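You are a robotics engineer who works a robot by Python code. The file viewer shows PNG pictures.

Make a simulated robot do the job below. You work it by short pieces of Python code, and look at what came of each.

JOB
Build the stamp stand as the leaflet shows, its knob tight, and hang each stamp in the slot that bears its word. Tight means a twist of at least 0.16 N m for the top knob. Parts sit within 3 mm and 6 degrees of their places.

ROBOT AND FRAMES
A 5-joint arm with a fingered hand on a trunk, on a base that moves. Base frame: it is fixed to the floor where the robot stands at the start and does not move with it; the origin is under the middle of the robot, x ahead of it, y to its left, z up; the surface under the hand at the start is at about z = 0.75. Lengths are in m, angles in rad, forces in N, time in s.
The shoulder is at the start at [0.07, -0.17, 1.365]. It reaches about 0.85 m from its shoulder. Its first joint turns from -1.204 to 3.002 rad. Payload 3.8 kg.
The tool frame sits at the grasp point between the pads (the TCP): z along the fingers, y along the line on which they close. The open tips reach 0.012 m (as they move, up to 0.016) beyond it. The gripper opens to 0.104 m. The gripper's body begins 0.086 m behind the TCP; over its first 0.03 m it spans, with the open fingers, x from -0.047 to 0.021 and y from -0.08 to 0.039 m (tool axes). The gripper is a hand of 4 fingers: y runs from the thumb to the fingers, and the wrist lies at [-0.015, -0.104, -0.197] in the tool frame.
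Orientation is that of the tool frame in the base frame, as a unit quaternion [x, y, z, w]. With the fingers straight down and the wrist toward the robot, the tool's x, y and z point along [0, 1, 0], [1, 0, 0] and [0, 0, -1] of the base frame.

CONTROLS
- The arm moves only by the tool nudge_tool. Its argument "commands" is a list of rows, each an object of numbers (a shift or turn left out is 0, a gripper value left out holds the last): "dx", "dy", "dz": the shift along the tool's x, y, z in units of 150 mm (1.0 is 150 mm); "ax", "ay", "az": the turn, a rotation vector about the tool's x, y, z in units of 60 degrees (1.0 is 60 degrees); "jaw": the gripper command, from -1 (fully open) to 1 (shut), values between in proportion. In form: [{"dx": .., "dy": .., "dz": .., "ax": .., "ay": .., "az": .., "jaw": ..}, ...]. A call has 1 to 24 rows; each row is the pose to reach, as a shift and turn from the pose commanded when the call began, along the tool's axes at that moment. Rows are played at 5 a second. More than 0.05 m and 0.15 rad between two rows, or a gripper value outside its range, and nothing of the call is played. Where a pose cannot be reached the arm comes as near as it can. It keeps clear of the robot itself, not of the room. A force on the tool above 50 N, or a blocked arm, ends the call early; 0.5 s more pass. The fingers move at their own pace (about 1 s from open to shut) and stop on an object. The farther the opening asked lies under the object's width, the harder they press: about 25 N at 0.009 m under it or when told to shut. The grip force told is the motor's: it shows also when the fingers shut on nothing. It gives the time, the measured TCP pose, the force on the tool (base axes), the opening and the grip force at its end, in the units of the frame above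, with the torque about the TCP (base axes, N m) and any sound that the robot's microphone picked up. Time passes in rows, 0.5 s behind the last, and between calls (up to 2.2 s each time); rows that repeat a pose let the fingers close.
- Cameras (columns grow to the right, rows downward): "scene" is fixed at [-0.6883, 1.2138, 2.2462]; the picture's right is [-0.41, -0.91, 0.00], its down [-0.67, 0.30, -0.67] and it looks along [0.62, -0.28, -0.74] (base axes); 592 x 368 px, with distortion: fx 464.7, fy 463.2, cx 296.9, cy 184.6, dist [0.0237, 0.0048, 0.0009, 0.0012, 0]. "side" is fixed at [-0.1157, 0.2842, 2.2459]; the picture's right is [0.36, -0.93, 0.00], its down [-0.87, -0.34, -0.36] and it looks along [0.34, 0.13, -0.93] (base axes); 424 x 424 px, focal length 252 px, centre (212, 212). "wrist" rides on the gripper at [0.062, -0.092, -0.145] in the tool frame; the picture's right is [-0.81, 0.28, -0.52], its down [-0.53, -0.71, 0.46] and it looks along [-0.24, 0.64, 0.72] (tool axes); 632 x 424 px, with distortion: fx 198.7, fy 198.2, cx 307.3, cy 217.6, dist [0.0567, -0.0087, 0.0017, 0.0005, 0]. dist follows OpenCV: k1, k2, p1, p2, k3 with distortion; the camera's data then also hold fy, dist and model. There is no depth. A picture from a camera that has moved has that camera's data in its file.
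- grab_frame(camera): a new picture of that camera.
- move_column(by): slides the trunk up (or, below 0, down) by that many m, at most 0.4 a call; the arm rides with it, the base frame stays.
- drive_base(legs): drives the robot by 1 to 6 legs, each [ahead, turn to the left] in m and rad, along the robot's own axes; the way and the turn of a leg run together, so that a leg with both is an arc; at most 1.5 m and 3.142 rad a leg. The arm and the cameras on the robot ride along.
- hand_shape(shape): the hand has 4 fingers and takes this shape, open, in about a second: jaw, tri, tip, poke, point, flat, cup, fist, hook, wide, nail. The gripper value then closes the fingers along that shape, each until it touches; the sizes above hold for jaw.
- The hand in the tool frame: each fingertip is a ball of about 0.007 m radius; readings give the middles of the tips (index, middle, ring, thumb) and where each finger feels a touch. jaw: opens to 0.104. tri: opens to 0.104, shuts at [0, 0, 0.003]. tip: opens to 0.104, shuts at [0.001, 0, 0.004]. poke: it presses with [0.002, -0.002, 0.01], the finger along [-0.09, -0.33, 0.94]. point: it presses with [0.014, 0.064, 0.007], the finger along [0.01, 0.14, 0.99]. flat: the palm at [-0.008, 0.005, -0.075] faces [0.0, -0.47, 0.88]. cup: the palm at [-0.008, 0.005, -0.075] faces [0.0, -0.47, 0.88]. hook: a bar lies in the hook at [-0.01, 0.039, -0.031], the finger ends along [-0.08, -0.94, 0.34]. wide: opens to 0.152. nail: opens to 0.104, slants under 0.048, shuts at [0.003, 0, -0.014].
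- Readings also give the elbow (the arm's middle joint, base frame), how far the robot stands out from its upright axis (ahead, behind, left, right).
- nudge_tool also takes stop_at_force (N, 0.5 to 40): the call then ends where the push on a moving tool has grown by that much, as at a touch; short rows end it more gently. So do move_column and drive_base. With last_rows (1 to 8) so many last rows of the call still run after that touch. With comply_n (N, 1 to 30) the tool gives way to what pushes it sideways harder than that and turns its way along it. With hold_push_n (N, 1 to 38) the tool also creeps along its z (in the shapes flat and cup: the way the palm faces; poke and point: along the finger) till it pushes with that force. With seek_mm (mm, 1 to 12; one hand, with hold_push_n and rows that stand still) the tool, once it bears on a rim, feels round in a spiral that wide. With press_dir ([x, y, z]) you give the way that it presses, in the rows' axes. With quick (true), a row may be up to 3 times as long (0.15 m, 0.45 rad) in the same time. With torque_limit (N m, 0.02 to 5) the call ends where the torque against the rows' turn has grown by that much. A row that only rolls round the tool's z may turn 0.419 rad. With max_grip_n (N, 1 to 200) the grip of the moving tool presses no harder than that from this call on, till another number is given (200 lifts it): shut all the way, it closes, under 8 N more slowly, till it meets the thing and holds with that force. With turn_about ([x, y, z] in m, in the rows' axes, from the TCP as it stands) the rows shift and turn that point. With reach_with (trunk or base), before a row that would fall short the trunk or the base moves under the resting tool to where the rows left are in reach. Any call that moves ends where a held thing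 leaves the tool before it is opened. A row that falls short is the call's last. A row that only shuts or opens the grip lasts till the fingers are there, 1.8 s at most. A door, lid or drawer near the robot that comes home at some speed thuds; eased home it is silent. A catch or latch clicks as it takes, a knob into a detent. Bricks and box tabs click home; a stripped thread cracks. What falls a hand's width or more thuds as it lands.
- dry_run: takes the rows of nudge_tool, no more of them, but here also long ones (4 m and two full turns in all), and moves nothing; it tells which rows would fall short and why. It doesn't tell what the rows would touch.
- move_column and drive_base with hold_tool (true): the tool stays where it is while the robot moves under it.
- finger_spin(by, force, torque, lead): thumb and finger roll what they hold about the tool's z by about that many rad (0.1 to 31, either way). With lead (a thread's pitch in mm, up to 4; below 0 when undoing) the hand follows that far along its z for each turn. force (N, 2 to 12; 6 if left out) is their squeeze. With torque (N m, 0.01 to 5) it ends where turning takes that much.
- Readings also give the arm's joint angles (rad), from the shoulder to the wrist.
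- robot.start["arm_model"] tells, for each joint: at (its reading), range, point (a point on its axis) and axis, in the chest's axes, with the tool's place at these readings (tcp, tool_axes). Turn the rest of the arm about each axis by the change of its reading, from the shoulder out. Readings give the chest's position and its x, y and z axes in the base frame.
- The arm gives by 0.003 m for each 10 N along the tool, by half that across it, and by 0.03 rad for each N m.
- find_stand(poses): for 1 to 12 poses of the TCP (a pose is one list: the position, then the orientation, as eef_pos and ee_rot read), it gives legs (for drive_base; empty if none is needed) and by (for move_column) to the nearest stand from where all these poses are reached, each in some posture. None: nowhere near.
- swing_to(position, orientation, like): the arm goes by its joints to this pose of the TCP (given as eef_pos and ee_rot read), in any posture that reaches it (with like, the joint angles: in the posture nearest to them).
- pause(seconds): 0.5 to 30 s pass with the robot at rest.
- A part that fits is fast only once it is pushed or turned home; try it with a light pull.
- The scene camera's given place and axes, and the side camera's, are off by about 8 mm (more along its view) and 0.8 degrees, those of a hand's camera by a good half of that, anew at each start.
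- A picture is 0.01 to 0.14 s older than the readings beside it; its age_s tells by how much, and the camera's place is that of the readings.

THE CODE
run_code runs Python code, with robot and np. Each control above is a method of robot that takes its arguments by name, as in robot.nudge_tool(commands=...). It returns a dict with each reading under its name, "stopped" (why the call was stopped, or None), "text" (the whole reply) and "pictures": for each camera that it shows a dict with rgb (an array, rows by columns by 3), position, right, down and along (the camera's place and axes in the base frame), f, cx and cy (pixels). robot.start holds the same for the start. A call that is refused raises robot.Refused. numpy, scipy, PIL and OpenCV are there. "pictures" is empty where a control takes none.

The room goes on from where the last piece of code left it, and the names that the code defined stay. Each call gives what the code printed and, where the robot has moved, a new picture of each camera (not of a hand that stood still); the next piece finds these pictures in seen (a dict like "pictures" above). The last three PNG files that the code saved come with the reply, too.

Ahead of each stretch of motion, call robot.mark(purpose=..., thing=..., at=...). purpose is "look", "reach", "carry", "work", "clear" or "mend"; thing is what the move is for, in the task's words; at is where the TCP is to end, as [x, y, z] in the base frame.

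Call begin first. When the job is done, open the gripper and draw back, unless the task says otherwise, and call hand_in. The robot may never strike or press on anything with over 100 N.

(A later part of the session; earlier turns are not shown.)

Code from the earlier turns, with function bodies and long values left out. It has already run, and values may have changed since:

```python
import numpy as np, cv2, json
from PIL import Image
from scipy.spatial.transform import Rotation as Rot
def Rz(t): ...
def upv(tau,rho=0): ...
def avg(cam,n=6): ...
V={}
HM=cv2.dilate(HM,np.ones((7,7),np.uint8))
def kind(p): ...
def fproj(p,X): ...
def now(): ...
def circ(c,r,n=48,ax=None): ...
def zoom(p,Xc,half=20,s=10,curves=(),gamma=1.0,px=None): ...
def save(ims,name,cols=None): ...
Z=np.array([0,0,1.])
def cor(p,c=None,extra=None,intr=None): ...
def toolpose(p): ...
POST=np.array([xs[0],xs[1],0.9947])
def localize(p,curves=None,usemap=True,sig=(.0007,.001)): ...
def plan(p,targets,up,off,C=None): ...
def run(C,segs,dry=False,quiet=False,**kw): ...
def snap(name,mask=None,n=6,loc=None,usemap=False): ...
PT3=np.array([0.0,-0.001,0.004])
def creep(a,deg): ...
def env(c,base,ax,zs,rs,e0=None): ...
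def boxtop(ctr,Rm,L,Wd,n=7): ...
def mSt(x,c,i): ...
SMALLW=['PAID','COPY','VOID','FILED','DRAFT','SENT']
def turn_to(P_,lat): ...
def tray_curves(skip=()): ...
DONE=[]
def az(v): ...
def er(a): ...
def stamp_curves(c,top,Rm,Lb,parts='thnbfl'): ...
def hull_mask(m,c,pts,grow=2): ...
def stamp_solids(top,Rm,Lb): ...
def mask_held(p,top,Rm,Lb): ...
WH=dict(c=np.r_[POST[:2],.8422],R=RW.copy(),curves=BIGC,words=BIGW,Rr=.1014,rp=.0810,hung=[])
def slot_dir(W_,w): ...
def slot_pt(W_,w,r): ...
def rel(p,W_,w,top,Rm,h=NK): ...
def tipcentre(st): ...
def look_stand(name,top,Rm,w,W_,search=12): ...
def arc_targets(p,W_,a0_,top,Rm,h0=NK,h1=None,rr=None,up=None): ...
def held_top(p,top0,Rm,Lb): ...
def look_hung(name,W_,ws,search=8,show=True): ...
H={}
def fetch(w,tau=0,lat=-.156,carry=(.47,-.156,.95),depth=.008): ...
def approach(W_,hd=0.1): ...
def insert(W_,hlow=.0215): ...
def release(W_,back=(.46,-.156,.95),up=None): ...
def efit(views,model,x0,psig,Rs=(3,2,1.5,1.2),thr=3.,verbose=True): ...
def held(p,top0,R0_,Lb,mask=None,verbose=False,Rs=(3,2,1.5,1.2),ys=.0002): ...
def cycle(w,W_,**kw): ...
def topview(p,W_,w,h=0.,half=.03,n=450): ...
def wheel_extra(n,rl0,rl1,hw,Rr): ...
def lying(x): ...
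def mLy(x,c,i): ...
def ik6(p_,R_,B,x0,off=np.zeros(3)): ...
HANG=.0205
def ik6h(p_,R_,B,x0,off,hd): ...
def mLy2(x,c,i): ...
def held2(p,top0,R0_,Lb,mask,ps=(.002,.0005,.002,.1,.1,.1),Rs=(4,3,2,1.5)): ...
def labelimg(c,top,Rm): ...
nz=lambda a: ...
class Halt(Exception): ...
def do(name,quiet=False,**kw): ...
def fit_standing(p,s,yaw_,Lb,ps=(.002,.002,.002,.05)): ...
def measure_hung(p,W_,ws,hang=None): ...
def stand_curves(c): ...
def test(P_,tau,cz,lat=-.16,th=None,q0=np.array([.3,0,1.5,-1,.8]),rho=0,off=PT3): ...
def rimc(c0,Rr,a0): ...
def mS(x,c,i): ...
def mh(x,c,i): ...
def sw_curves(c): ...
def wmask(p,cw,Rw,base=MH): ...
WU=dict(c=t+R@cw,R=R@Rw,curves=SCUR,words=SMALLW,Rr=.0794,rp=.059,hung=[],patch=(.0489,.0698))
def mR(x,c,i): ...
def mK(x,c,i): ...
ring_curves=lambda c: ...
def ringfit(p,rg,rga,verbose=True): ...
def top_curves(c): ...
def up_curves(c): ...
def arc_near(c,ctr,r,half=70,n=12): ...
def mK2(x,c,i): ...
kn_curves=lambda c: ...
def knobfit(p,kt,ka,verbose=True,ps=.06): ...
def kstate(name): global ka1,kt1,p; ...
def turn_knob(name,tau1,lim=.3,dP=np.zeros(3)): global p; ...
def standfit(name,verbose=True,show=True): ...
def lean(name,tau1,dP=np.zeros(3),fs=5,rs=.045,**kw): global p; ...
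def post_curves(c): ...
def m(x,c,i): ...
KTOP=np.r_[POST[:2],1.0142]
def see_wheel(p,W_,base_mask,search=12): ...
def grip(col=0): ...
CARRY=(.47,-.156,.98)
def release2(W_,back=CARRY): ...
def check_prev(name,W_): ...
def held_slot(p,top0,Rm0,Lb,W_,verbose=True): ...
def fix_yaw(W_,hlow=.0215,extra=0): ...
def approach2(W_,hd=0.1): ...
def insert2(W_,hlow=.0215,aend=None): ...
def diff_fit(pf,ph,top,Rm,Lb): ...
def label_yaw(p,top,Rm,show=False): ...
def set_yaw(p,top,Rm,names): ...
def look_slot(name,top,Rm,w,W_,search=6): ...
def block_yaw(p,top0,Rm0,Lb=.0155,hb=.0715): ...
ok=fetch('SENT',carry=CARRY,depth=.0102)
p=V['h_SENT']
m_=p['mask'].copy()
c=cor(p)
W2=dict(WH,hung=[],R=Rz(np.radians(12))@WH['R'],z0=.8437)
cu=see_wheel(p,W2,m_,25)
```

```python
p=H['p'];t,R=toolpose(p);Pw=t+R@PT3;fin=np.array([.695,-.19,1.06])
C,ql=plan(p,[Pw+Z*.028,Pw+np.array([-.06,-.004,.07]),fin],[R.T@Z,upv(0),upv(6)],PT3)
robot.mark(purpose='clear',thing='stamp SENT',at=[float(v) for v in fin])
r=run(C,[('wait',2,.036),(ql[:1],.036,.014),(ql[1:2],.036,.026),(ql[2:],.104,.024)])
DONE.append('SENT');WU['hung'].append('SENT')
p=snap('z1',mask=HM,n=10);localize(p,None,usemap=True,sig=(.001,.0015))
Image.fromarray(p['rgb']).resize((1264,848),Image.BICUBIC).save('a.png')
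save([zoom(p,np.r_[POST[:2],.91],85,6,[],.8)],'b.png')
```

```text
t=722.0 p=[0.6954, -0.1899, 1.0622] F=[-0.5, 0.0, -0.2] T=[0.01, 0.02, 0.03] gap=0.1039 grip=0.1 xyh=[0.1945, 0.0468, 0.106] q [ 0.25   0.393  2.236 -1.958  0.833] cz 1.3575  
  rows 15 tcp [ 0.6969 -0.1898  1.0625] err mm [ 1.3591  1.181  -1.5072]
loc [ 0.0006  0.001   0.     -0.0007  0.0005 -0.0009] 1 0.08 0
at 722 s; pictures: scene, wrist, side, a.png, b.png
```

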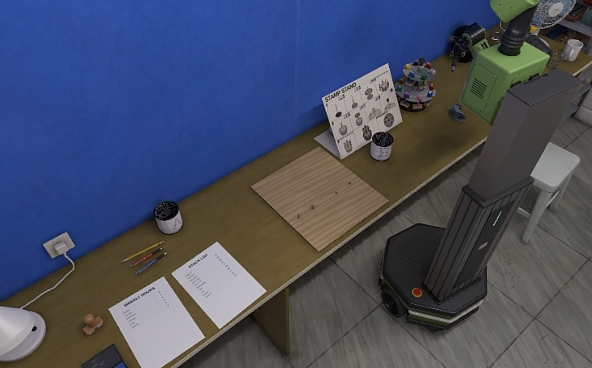

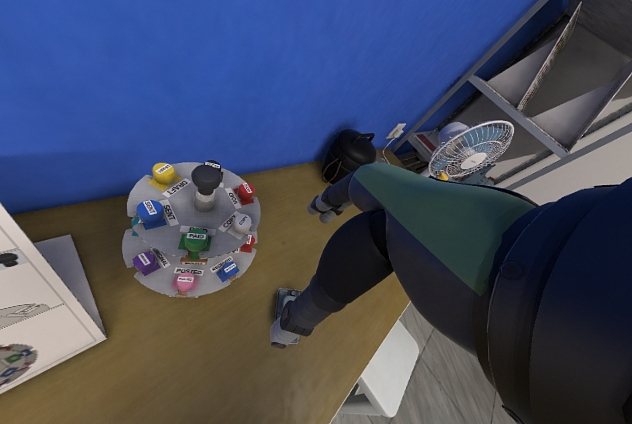

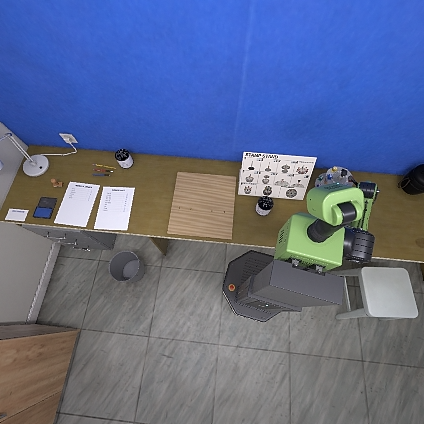

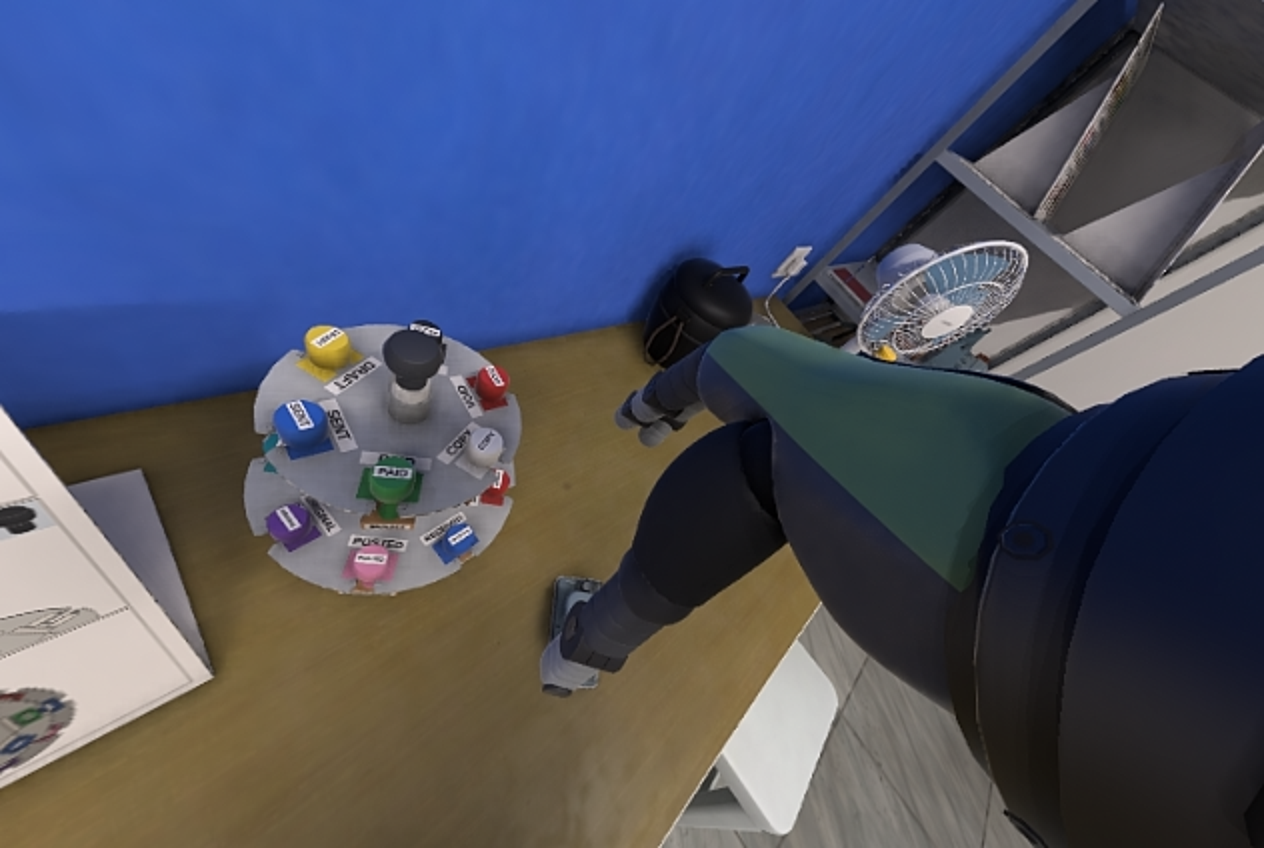

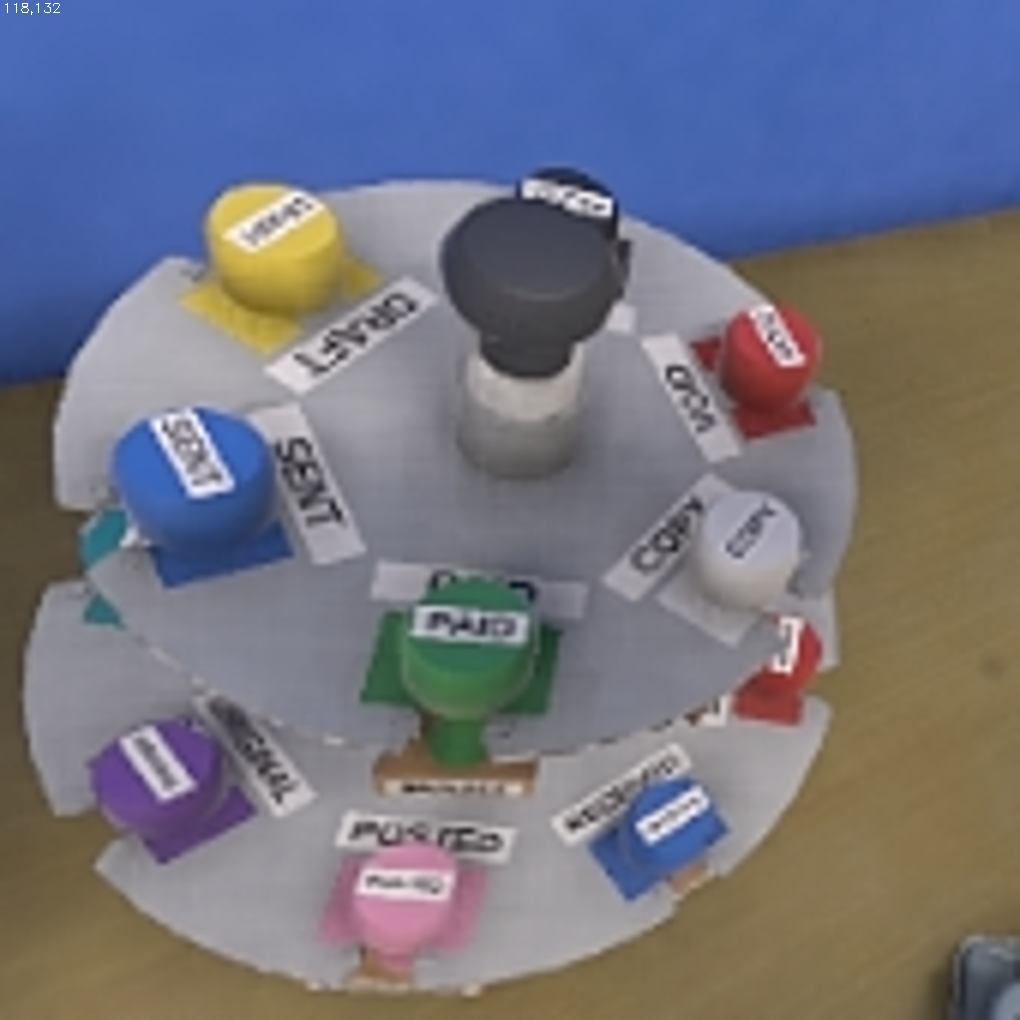

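```python
p=V['z1'];p['ext']=None;localize(p,post_curves,usemap=True,sig=(.001,.0015))
m0=p['mask'].copy();cu=see_wheel(p,WU,m0,3);c=cor(p)
m1=m0.copy();hull_mask(m1,c,[circ(KTOP,.013,12),circ(KTOP-Z*.015,.016,12)],1)
cs=measure_hung(dict(p,mask=m1),WU,SMALLW)
for w in SMALLW:
    e=slot_dir(WU,w);n=WU['R'][:,2];a,res=label_yaw(p,slot_pt(WU,w,.06)+n*HANG,np.c_[np.cross(e,n),e,n]);print(w,round((a-az(e)+180)%360-180,1),res)
m_=m0.copy();hull_mask(m_,c,[circ(WU['c'],.081,30),circ(WU['c']+Z*.02,.072,30)],1)
for w in WU['hung']:
    e=slot_dir(WU,w)
    for s in stamp_solids(slot_pt(WU,w,.06)+Z*HANG,np.c_[np.cross(e,Z),e,Z],.0155): hull_mask(m_,c,s)
WH.update(R=W2['R'],z0=.8438);cu2=see_wheel(p,WH,m_,2);cs2=measure_hung(dict(p,mask=m_),WH,WH['words'])
ph=V['h_SENT'];m2=ph['mask'].copy();hull_mask(m2,cor(ph),[circ(WU['c'],.081,30),circ(WU['c']+Z*.02,.072,30)],1);measure_hung(dict(ph,mask=m2),W2,WH['words'])
s=avg('scene',10);d=avg('side',10)
save([zoom(p,np.r_[POST[:2],.91],80,6,cs+cs2,.8)],'a.png')
save([np.array(Image.fromarray(s['rgb'][50:120,382:452]).resize((770,770),Image.BICUBIC)),np.array(Image.fromarray(d['rgb'][150:220,300:370]).resize((770,770),Image.BICUBIC))],'b.png')
```

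```text
loc [ 0.001   0.0006  0.     -0.0008 -0.0003 -0.0009] 1 0.22 44 0.52
wheel [  0.3146   0.4622 947.2225] tilt [-0.0003 -0.0025] turned 0 0 {'PAID': np.float64(164.4)}
  PAID: r 60.6 side 0.8 hang 20.5 lean -0.5 -1.1 yaw 2.9
  COPY: r 58.3 side 0.4 hang 20.5 lean -0.9 2.7 yaw 2.6
  VOID: r 60.3 side 0.1 hang 20.5 lean 0.2 -0.1 yaw 0.6
  DRAFT: r 60.6 side -0.6 hang 20.5 lean 0.6 -0.2 yaw -1.8
  SENT: r 59.1 side 0.8 hang 20.5 lean 0.7 -0.5 yaw 0.1
PAID 1.3 [[1.0, 3.83, 0.19], [1.68, -3.28, 0.17]]
COPY -2.1 [[-5.37, 2.9, 1.04], [1.18, -4.91, 0.11]]
VOID -0.4 [[-0.97, 4.36, 0.13], [0.2, -3.07, 0.26]]
FILED -2.4 [[1.03, 3.16, 0.4], [-5.76, -3.73, 0.41]]
DRAFT 2.3 [[2.18, 4.11, 0.11], [2.36, -2.96, 0.11]]
SENT 3.3 [[3.04, 2.38, 0.09], [3.51, -4.45, 0.09]]
wheel [  0.3873   1.1214 843.214 ] tilt [-0.0003  0.0048] turned 0 0 {'RECEIVED': np.float64(204.8)}
  RECEIVED: r 81.7 side -0.2 hang 20.5 lean -0.9 -1.2 yaw 1.8
  ORIGINAL: r 82.1 side 0.2 hang 20.5 lean -0.4 0.9 yaw 1.5
  POSTED: r 82.7 side 0.4 hang 20.5 lean 0.0 -3.2 yaw 3.0
  RECEIVED: r 81.4 side 0.8 hang 20.5 lean -0.3 0.3 yaw -2.3
  ENTERED: r 81.6 side 0.8 hang 20.5 lean 0.4 0.1 yaw 1.0
  ORIGINAL: r 82.4 side 1.1 hang 20.5 lean -0.0 -0.8 yaw 1.3
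  POSTED: r 82.1 side 0.6 hang 20.5 lean 0.3 -1.4 yaw 0.9
at 722 s; pictures: a.png, b.png
```

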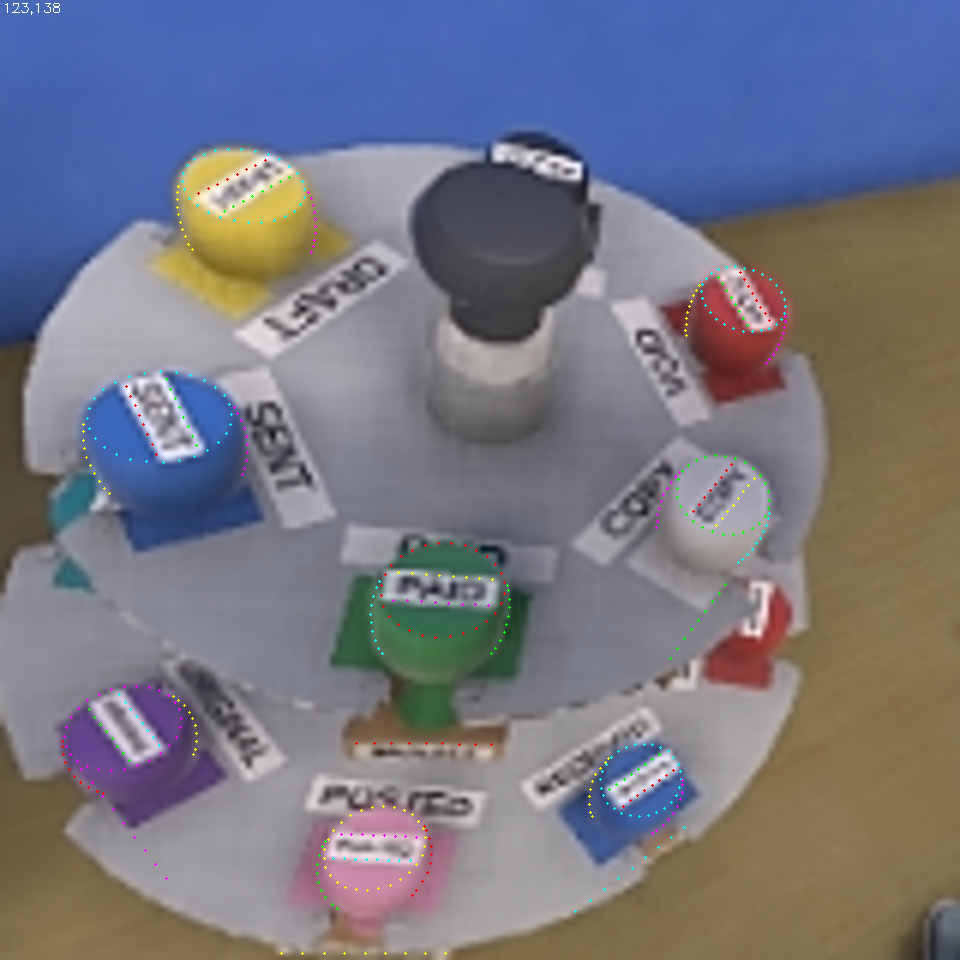

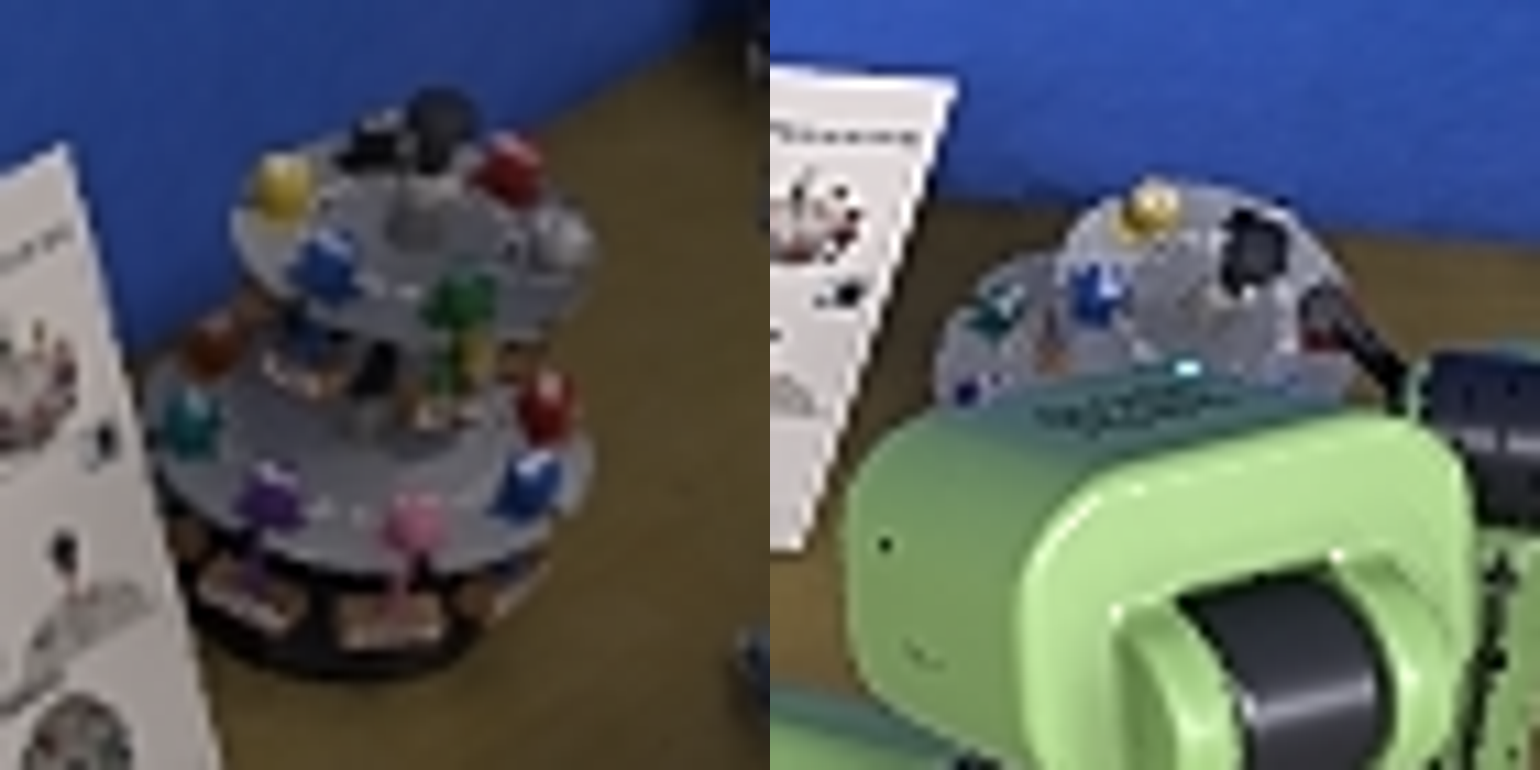

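```python
import io,contextlib
keys=list(V.keys());keys=keys[keys.index('t7'):]
cands={w:[] for w in['URGENT','CHECKED','APPROVED','OVERDUE']}
for k in keys:
    p_=V[k]
    if kind(p_)!='w': continue
    c=cor(p_)
    if np.linalg.norm(c['position'][:2]-POST[:2])>.35: continue
    m_=p_['mask'].copy();hull_mask(m_,c,[circ(WU['c'],.0794,30),circ(WU['c']-Z*.004,.0794,30)],0)
    a0=184 if keys.index(k)<keys.index('h_PAID') else (194 if keys.index(k)<keys.index('h_SENT') else 204.7)
    for w in cands:
        a=a0+45*WH['words'].index(w);uv=fproj(c,circ(np.r_[POST[:2],.8643]+er(a)*.0815,.0104,12)).round().astype(int)
        ok=(uv[:,0]>=0)&(uv[:,0]<632)&(uv[:,1]>=0)&(uv[:,1]<424);vis=(m_[uv[ok,1],uv[ok,0]]==0).sum()
        if vis>=3: cands[w].append((k,int(vis)))
print(cands)
```

```text
{'URGENT': [('u1', 3), ('u2', 4), ('u3', 4), ('f_DRAFT', 3), ('h_COPY', 3), ('z1', 7)], 'CHECKED': [], 'APPROVED': [], 'OVERDUE': []}
at 722 s; pictures: none, as the robot has not moved
```

```python
p=V['z1'];c=cor(p);m_=p['mask'].copy();hull_mask(m_,c,[circ(WU['c'],.0794,60),circ(WU['c']-Z*.004,.0794,60)],0)
e=slot_dir(WH,'URGENT');n=WH['R'][:,2];tv=np.cross(n,e);R0_=np.c_[np.cross(e,n),e,n]
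def mU(x,c,i): return stamp_curves(c,WH['c']+e*x[0]+tv*x[1]+n*HANG,R0_,.0227,'th')
x=efit([dict(p,mask=m_)],mU,[.081,0],[.003,.001],Rs=(2.5,1.5,1.2),thr=4)
im1=zoom(p,WH['c']+e*.081+Z*.015,16,18,mU(x,c,0),.8)
cs_=cor(dict(V['S33'],rgb=s['rgb'])) if False else None
sp=dict(V['S33']);sp.update(rgb=s['rgb'],rgbf=s['rgbf'])
heads=[circ(slot_pt(WH,w,.0815)+Z*.012,.012,14) for w in WH['words']]
im2=zoom(sp,WH['c']+Z*.04,32,9,heads,.7)
save([im1,im2],'a.png')
d0=np.abs(V['S0']['rgb'].astype(float)-s['rgb']).mean(2)
save([V['S0']['rgb'].astype(np.uint8),s['rgb'],np.repeat(np.clip(d0*5,0,255).astype(np.uint8)[:,:,None],3,2),np.zeros_like(s['rgb'])],'b.png',2)
```

```text
fit [0.0804 0.0013] sd [0.0002 0.0003] [(22, 0.24)]
at 722 s; pictures: a.png, b.png
```

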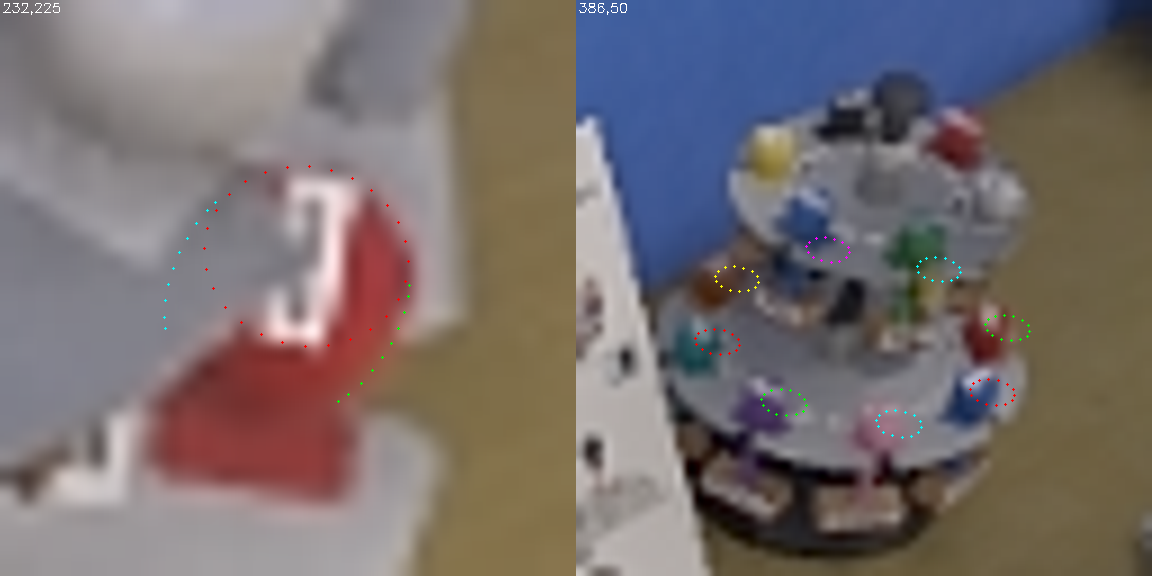

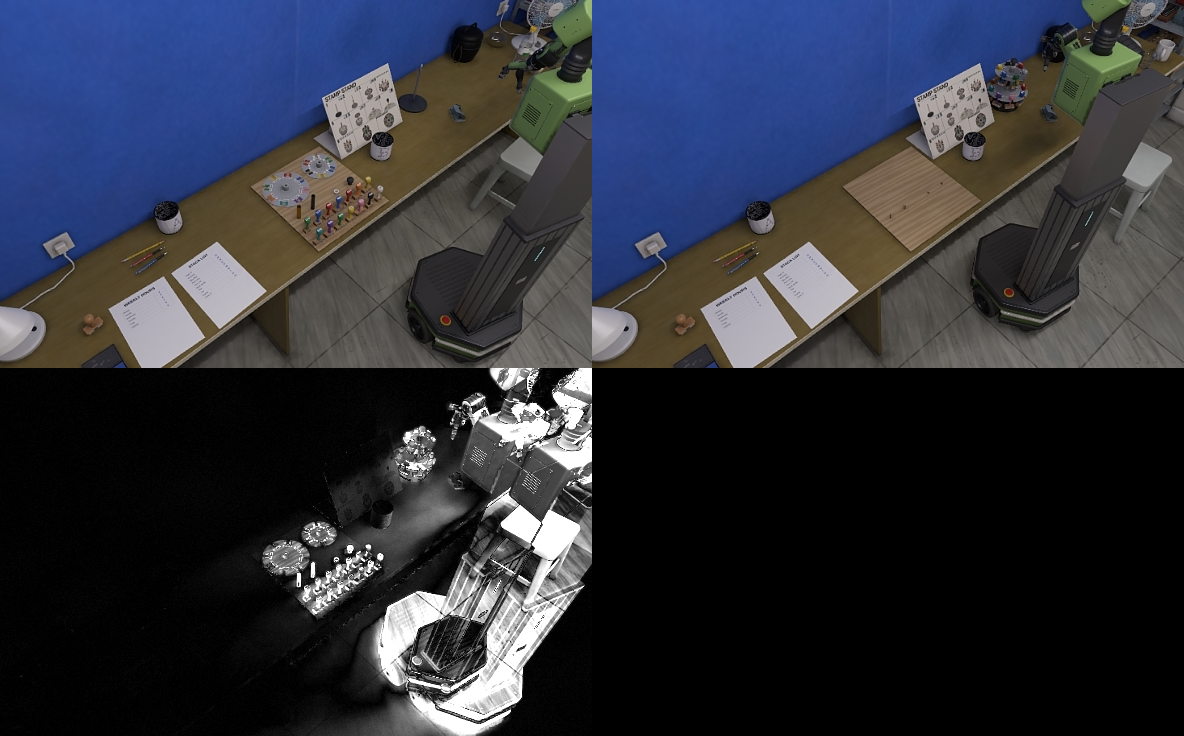

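Request:
hand_in()

```text
Handed in.
```

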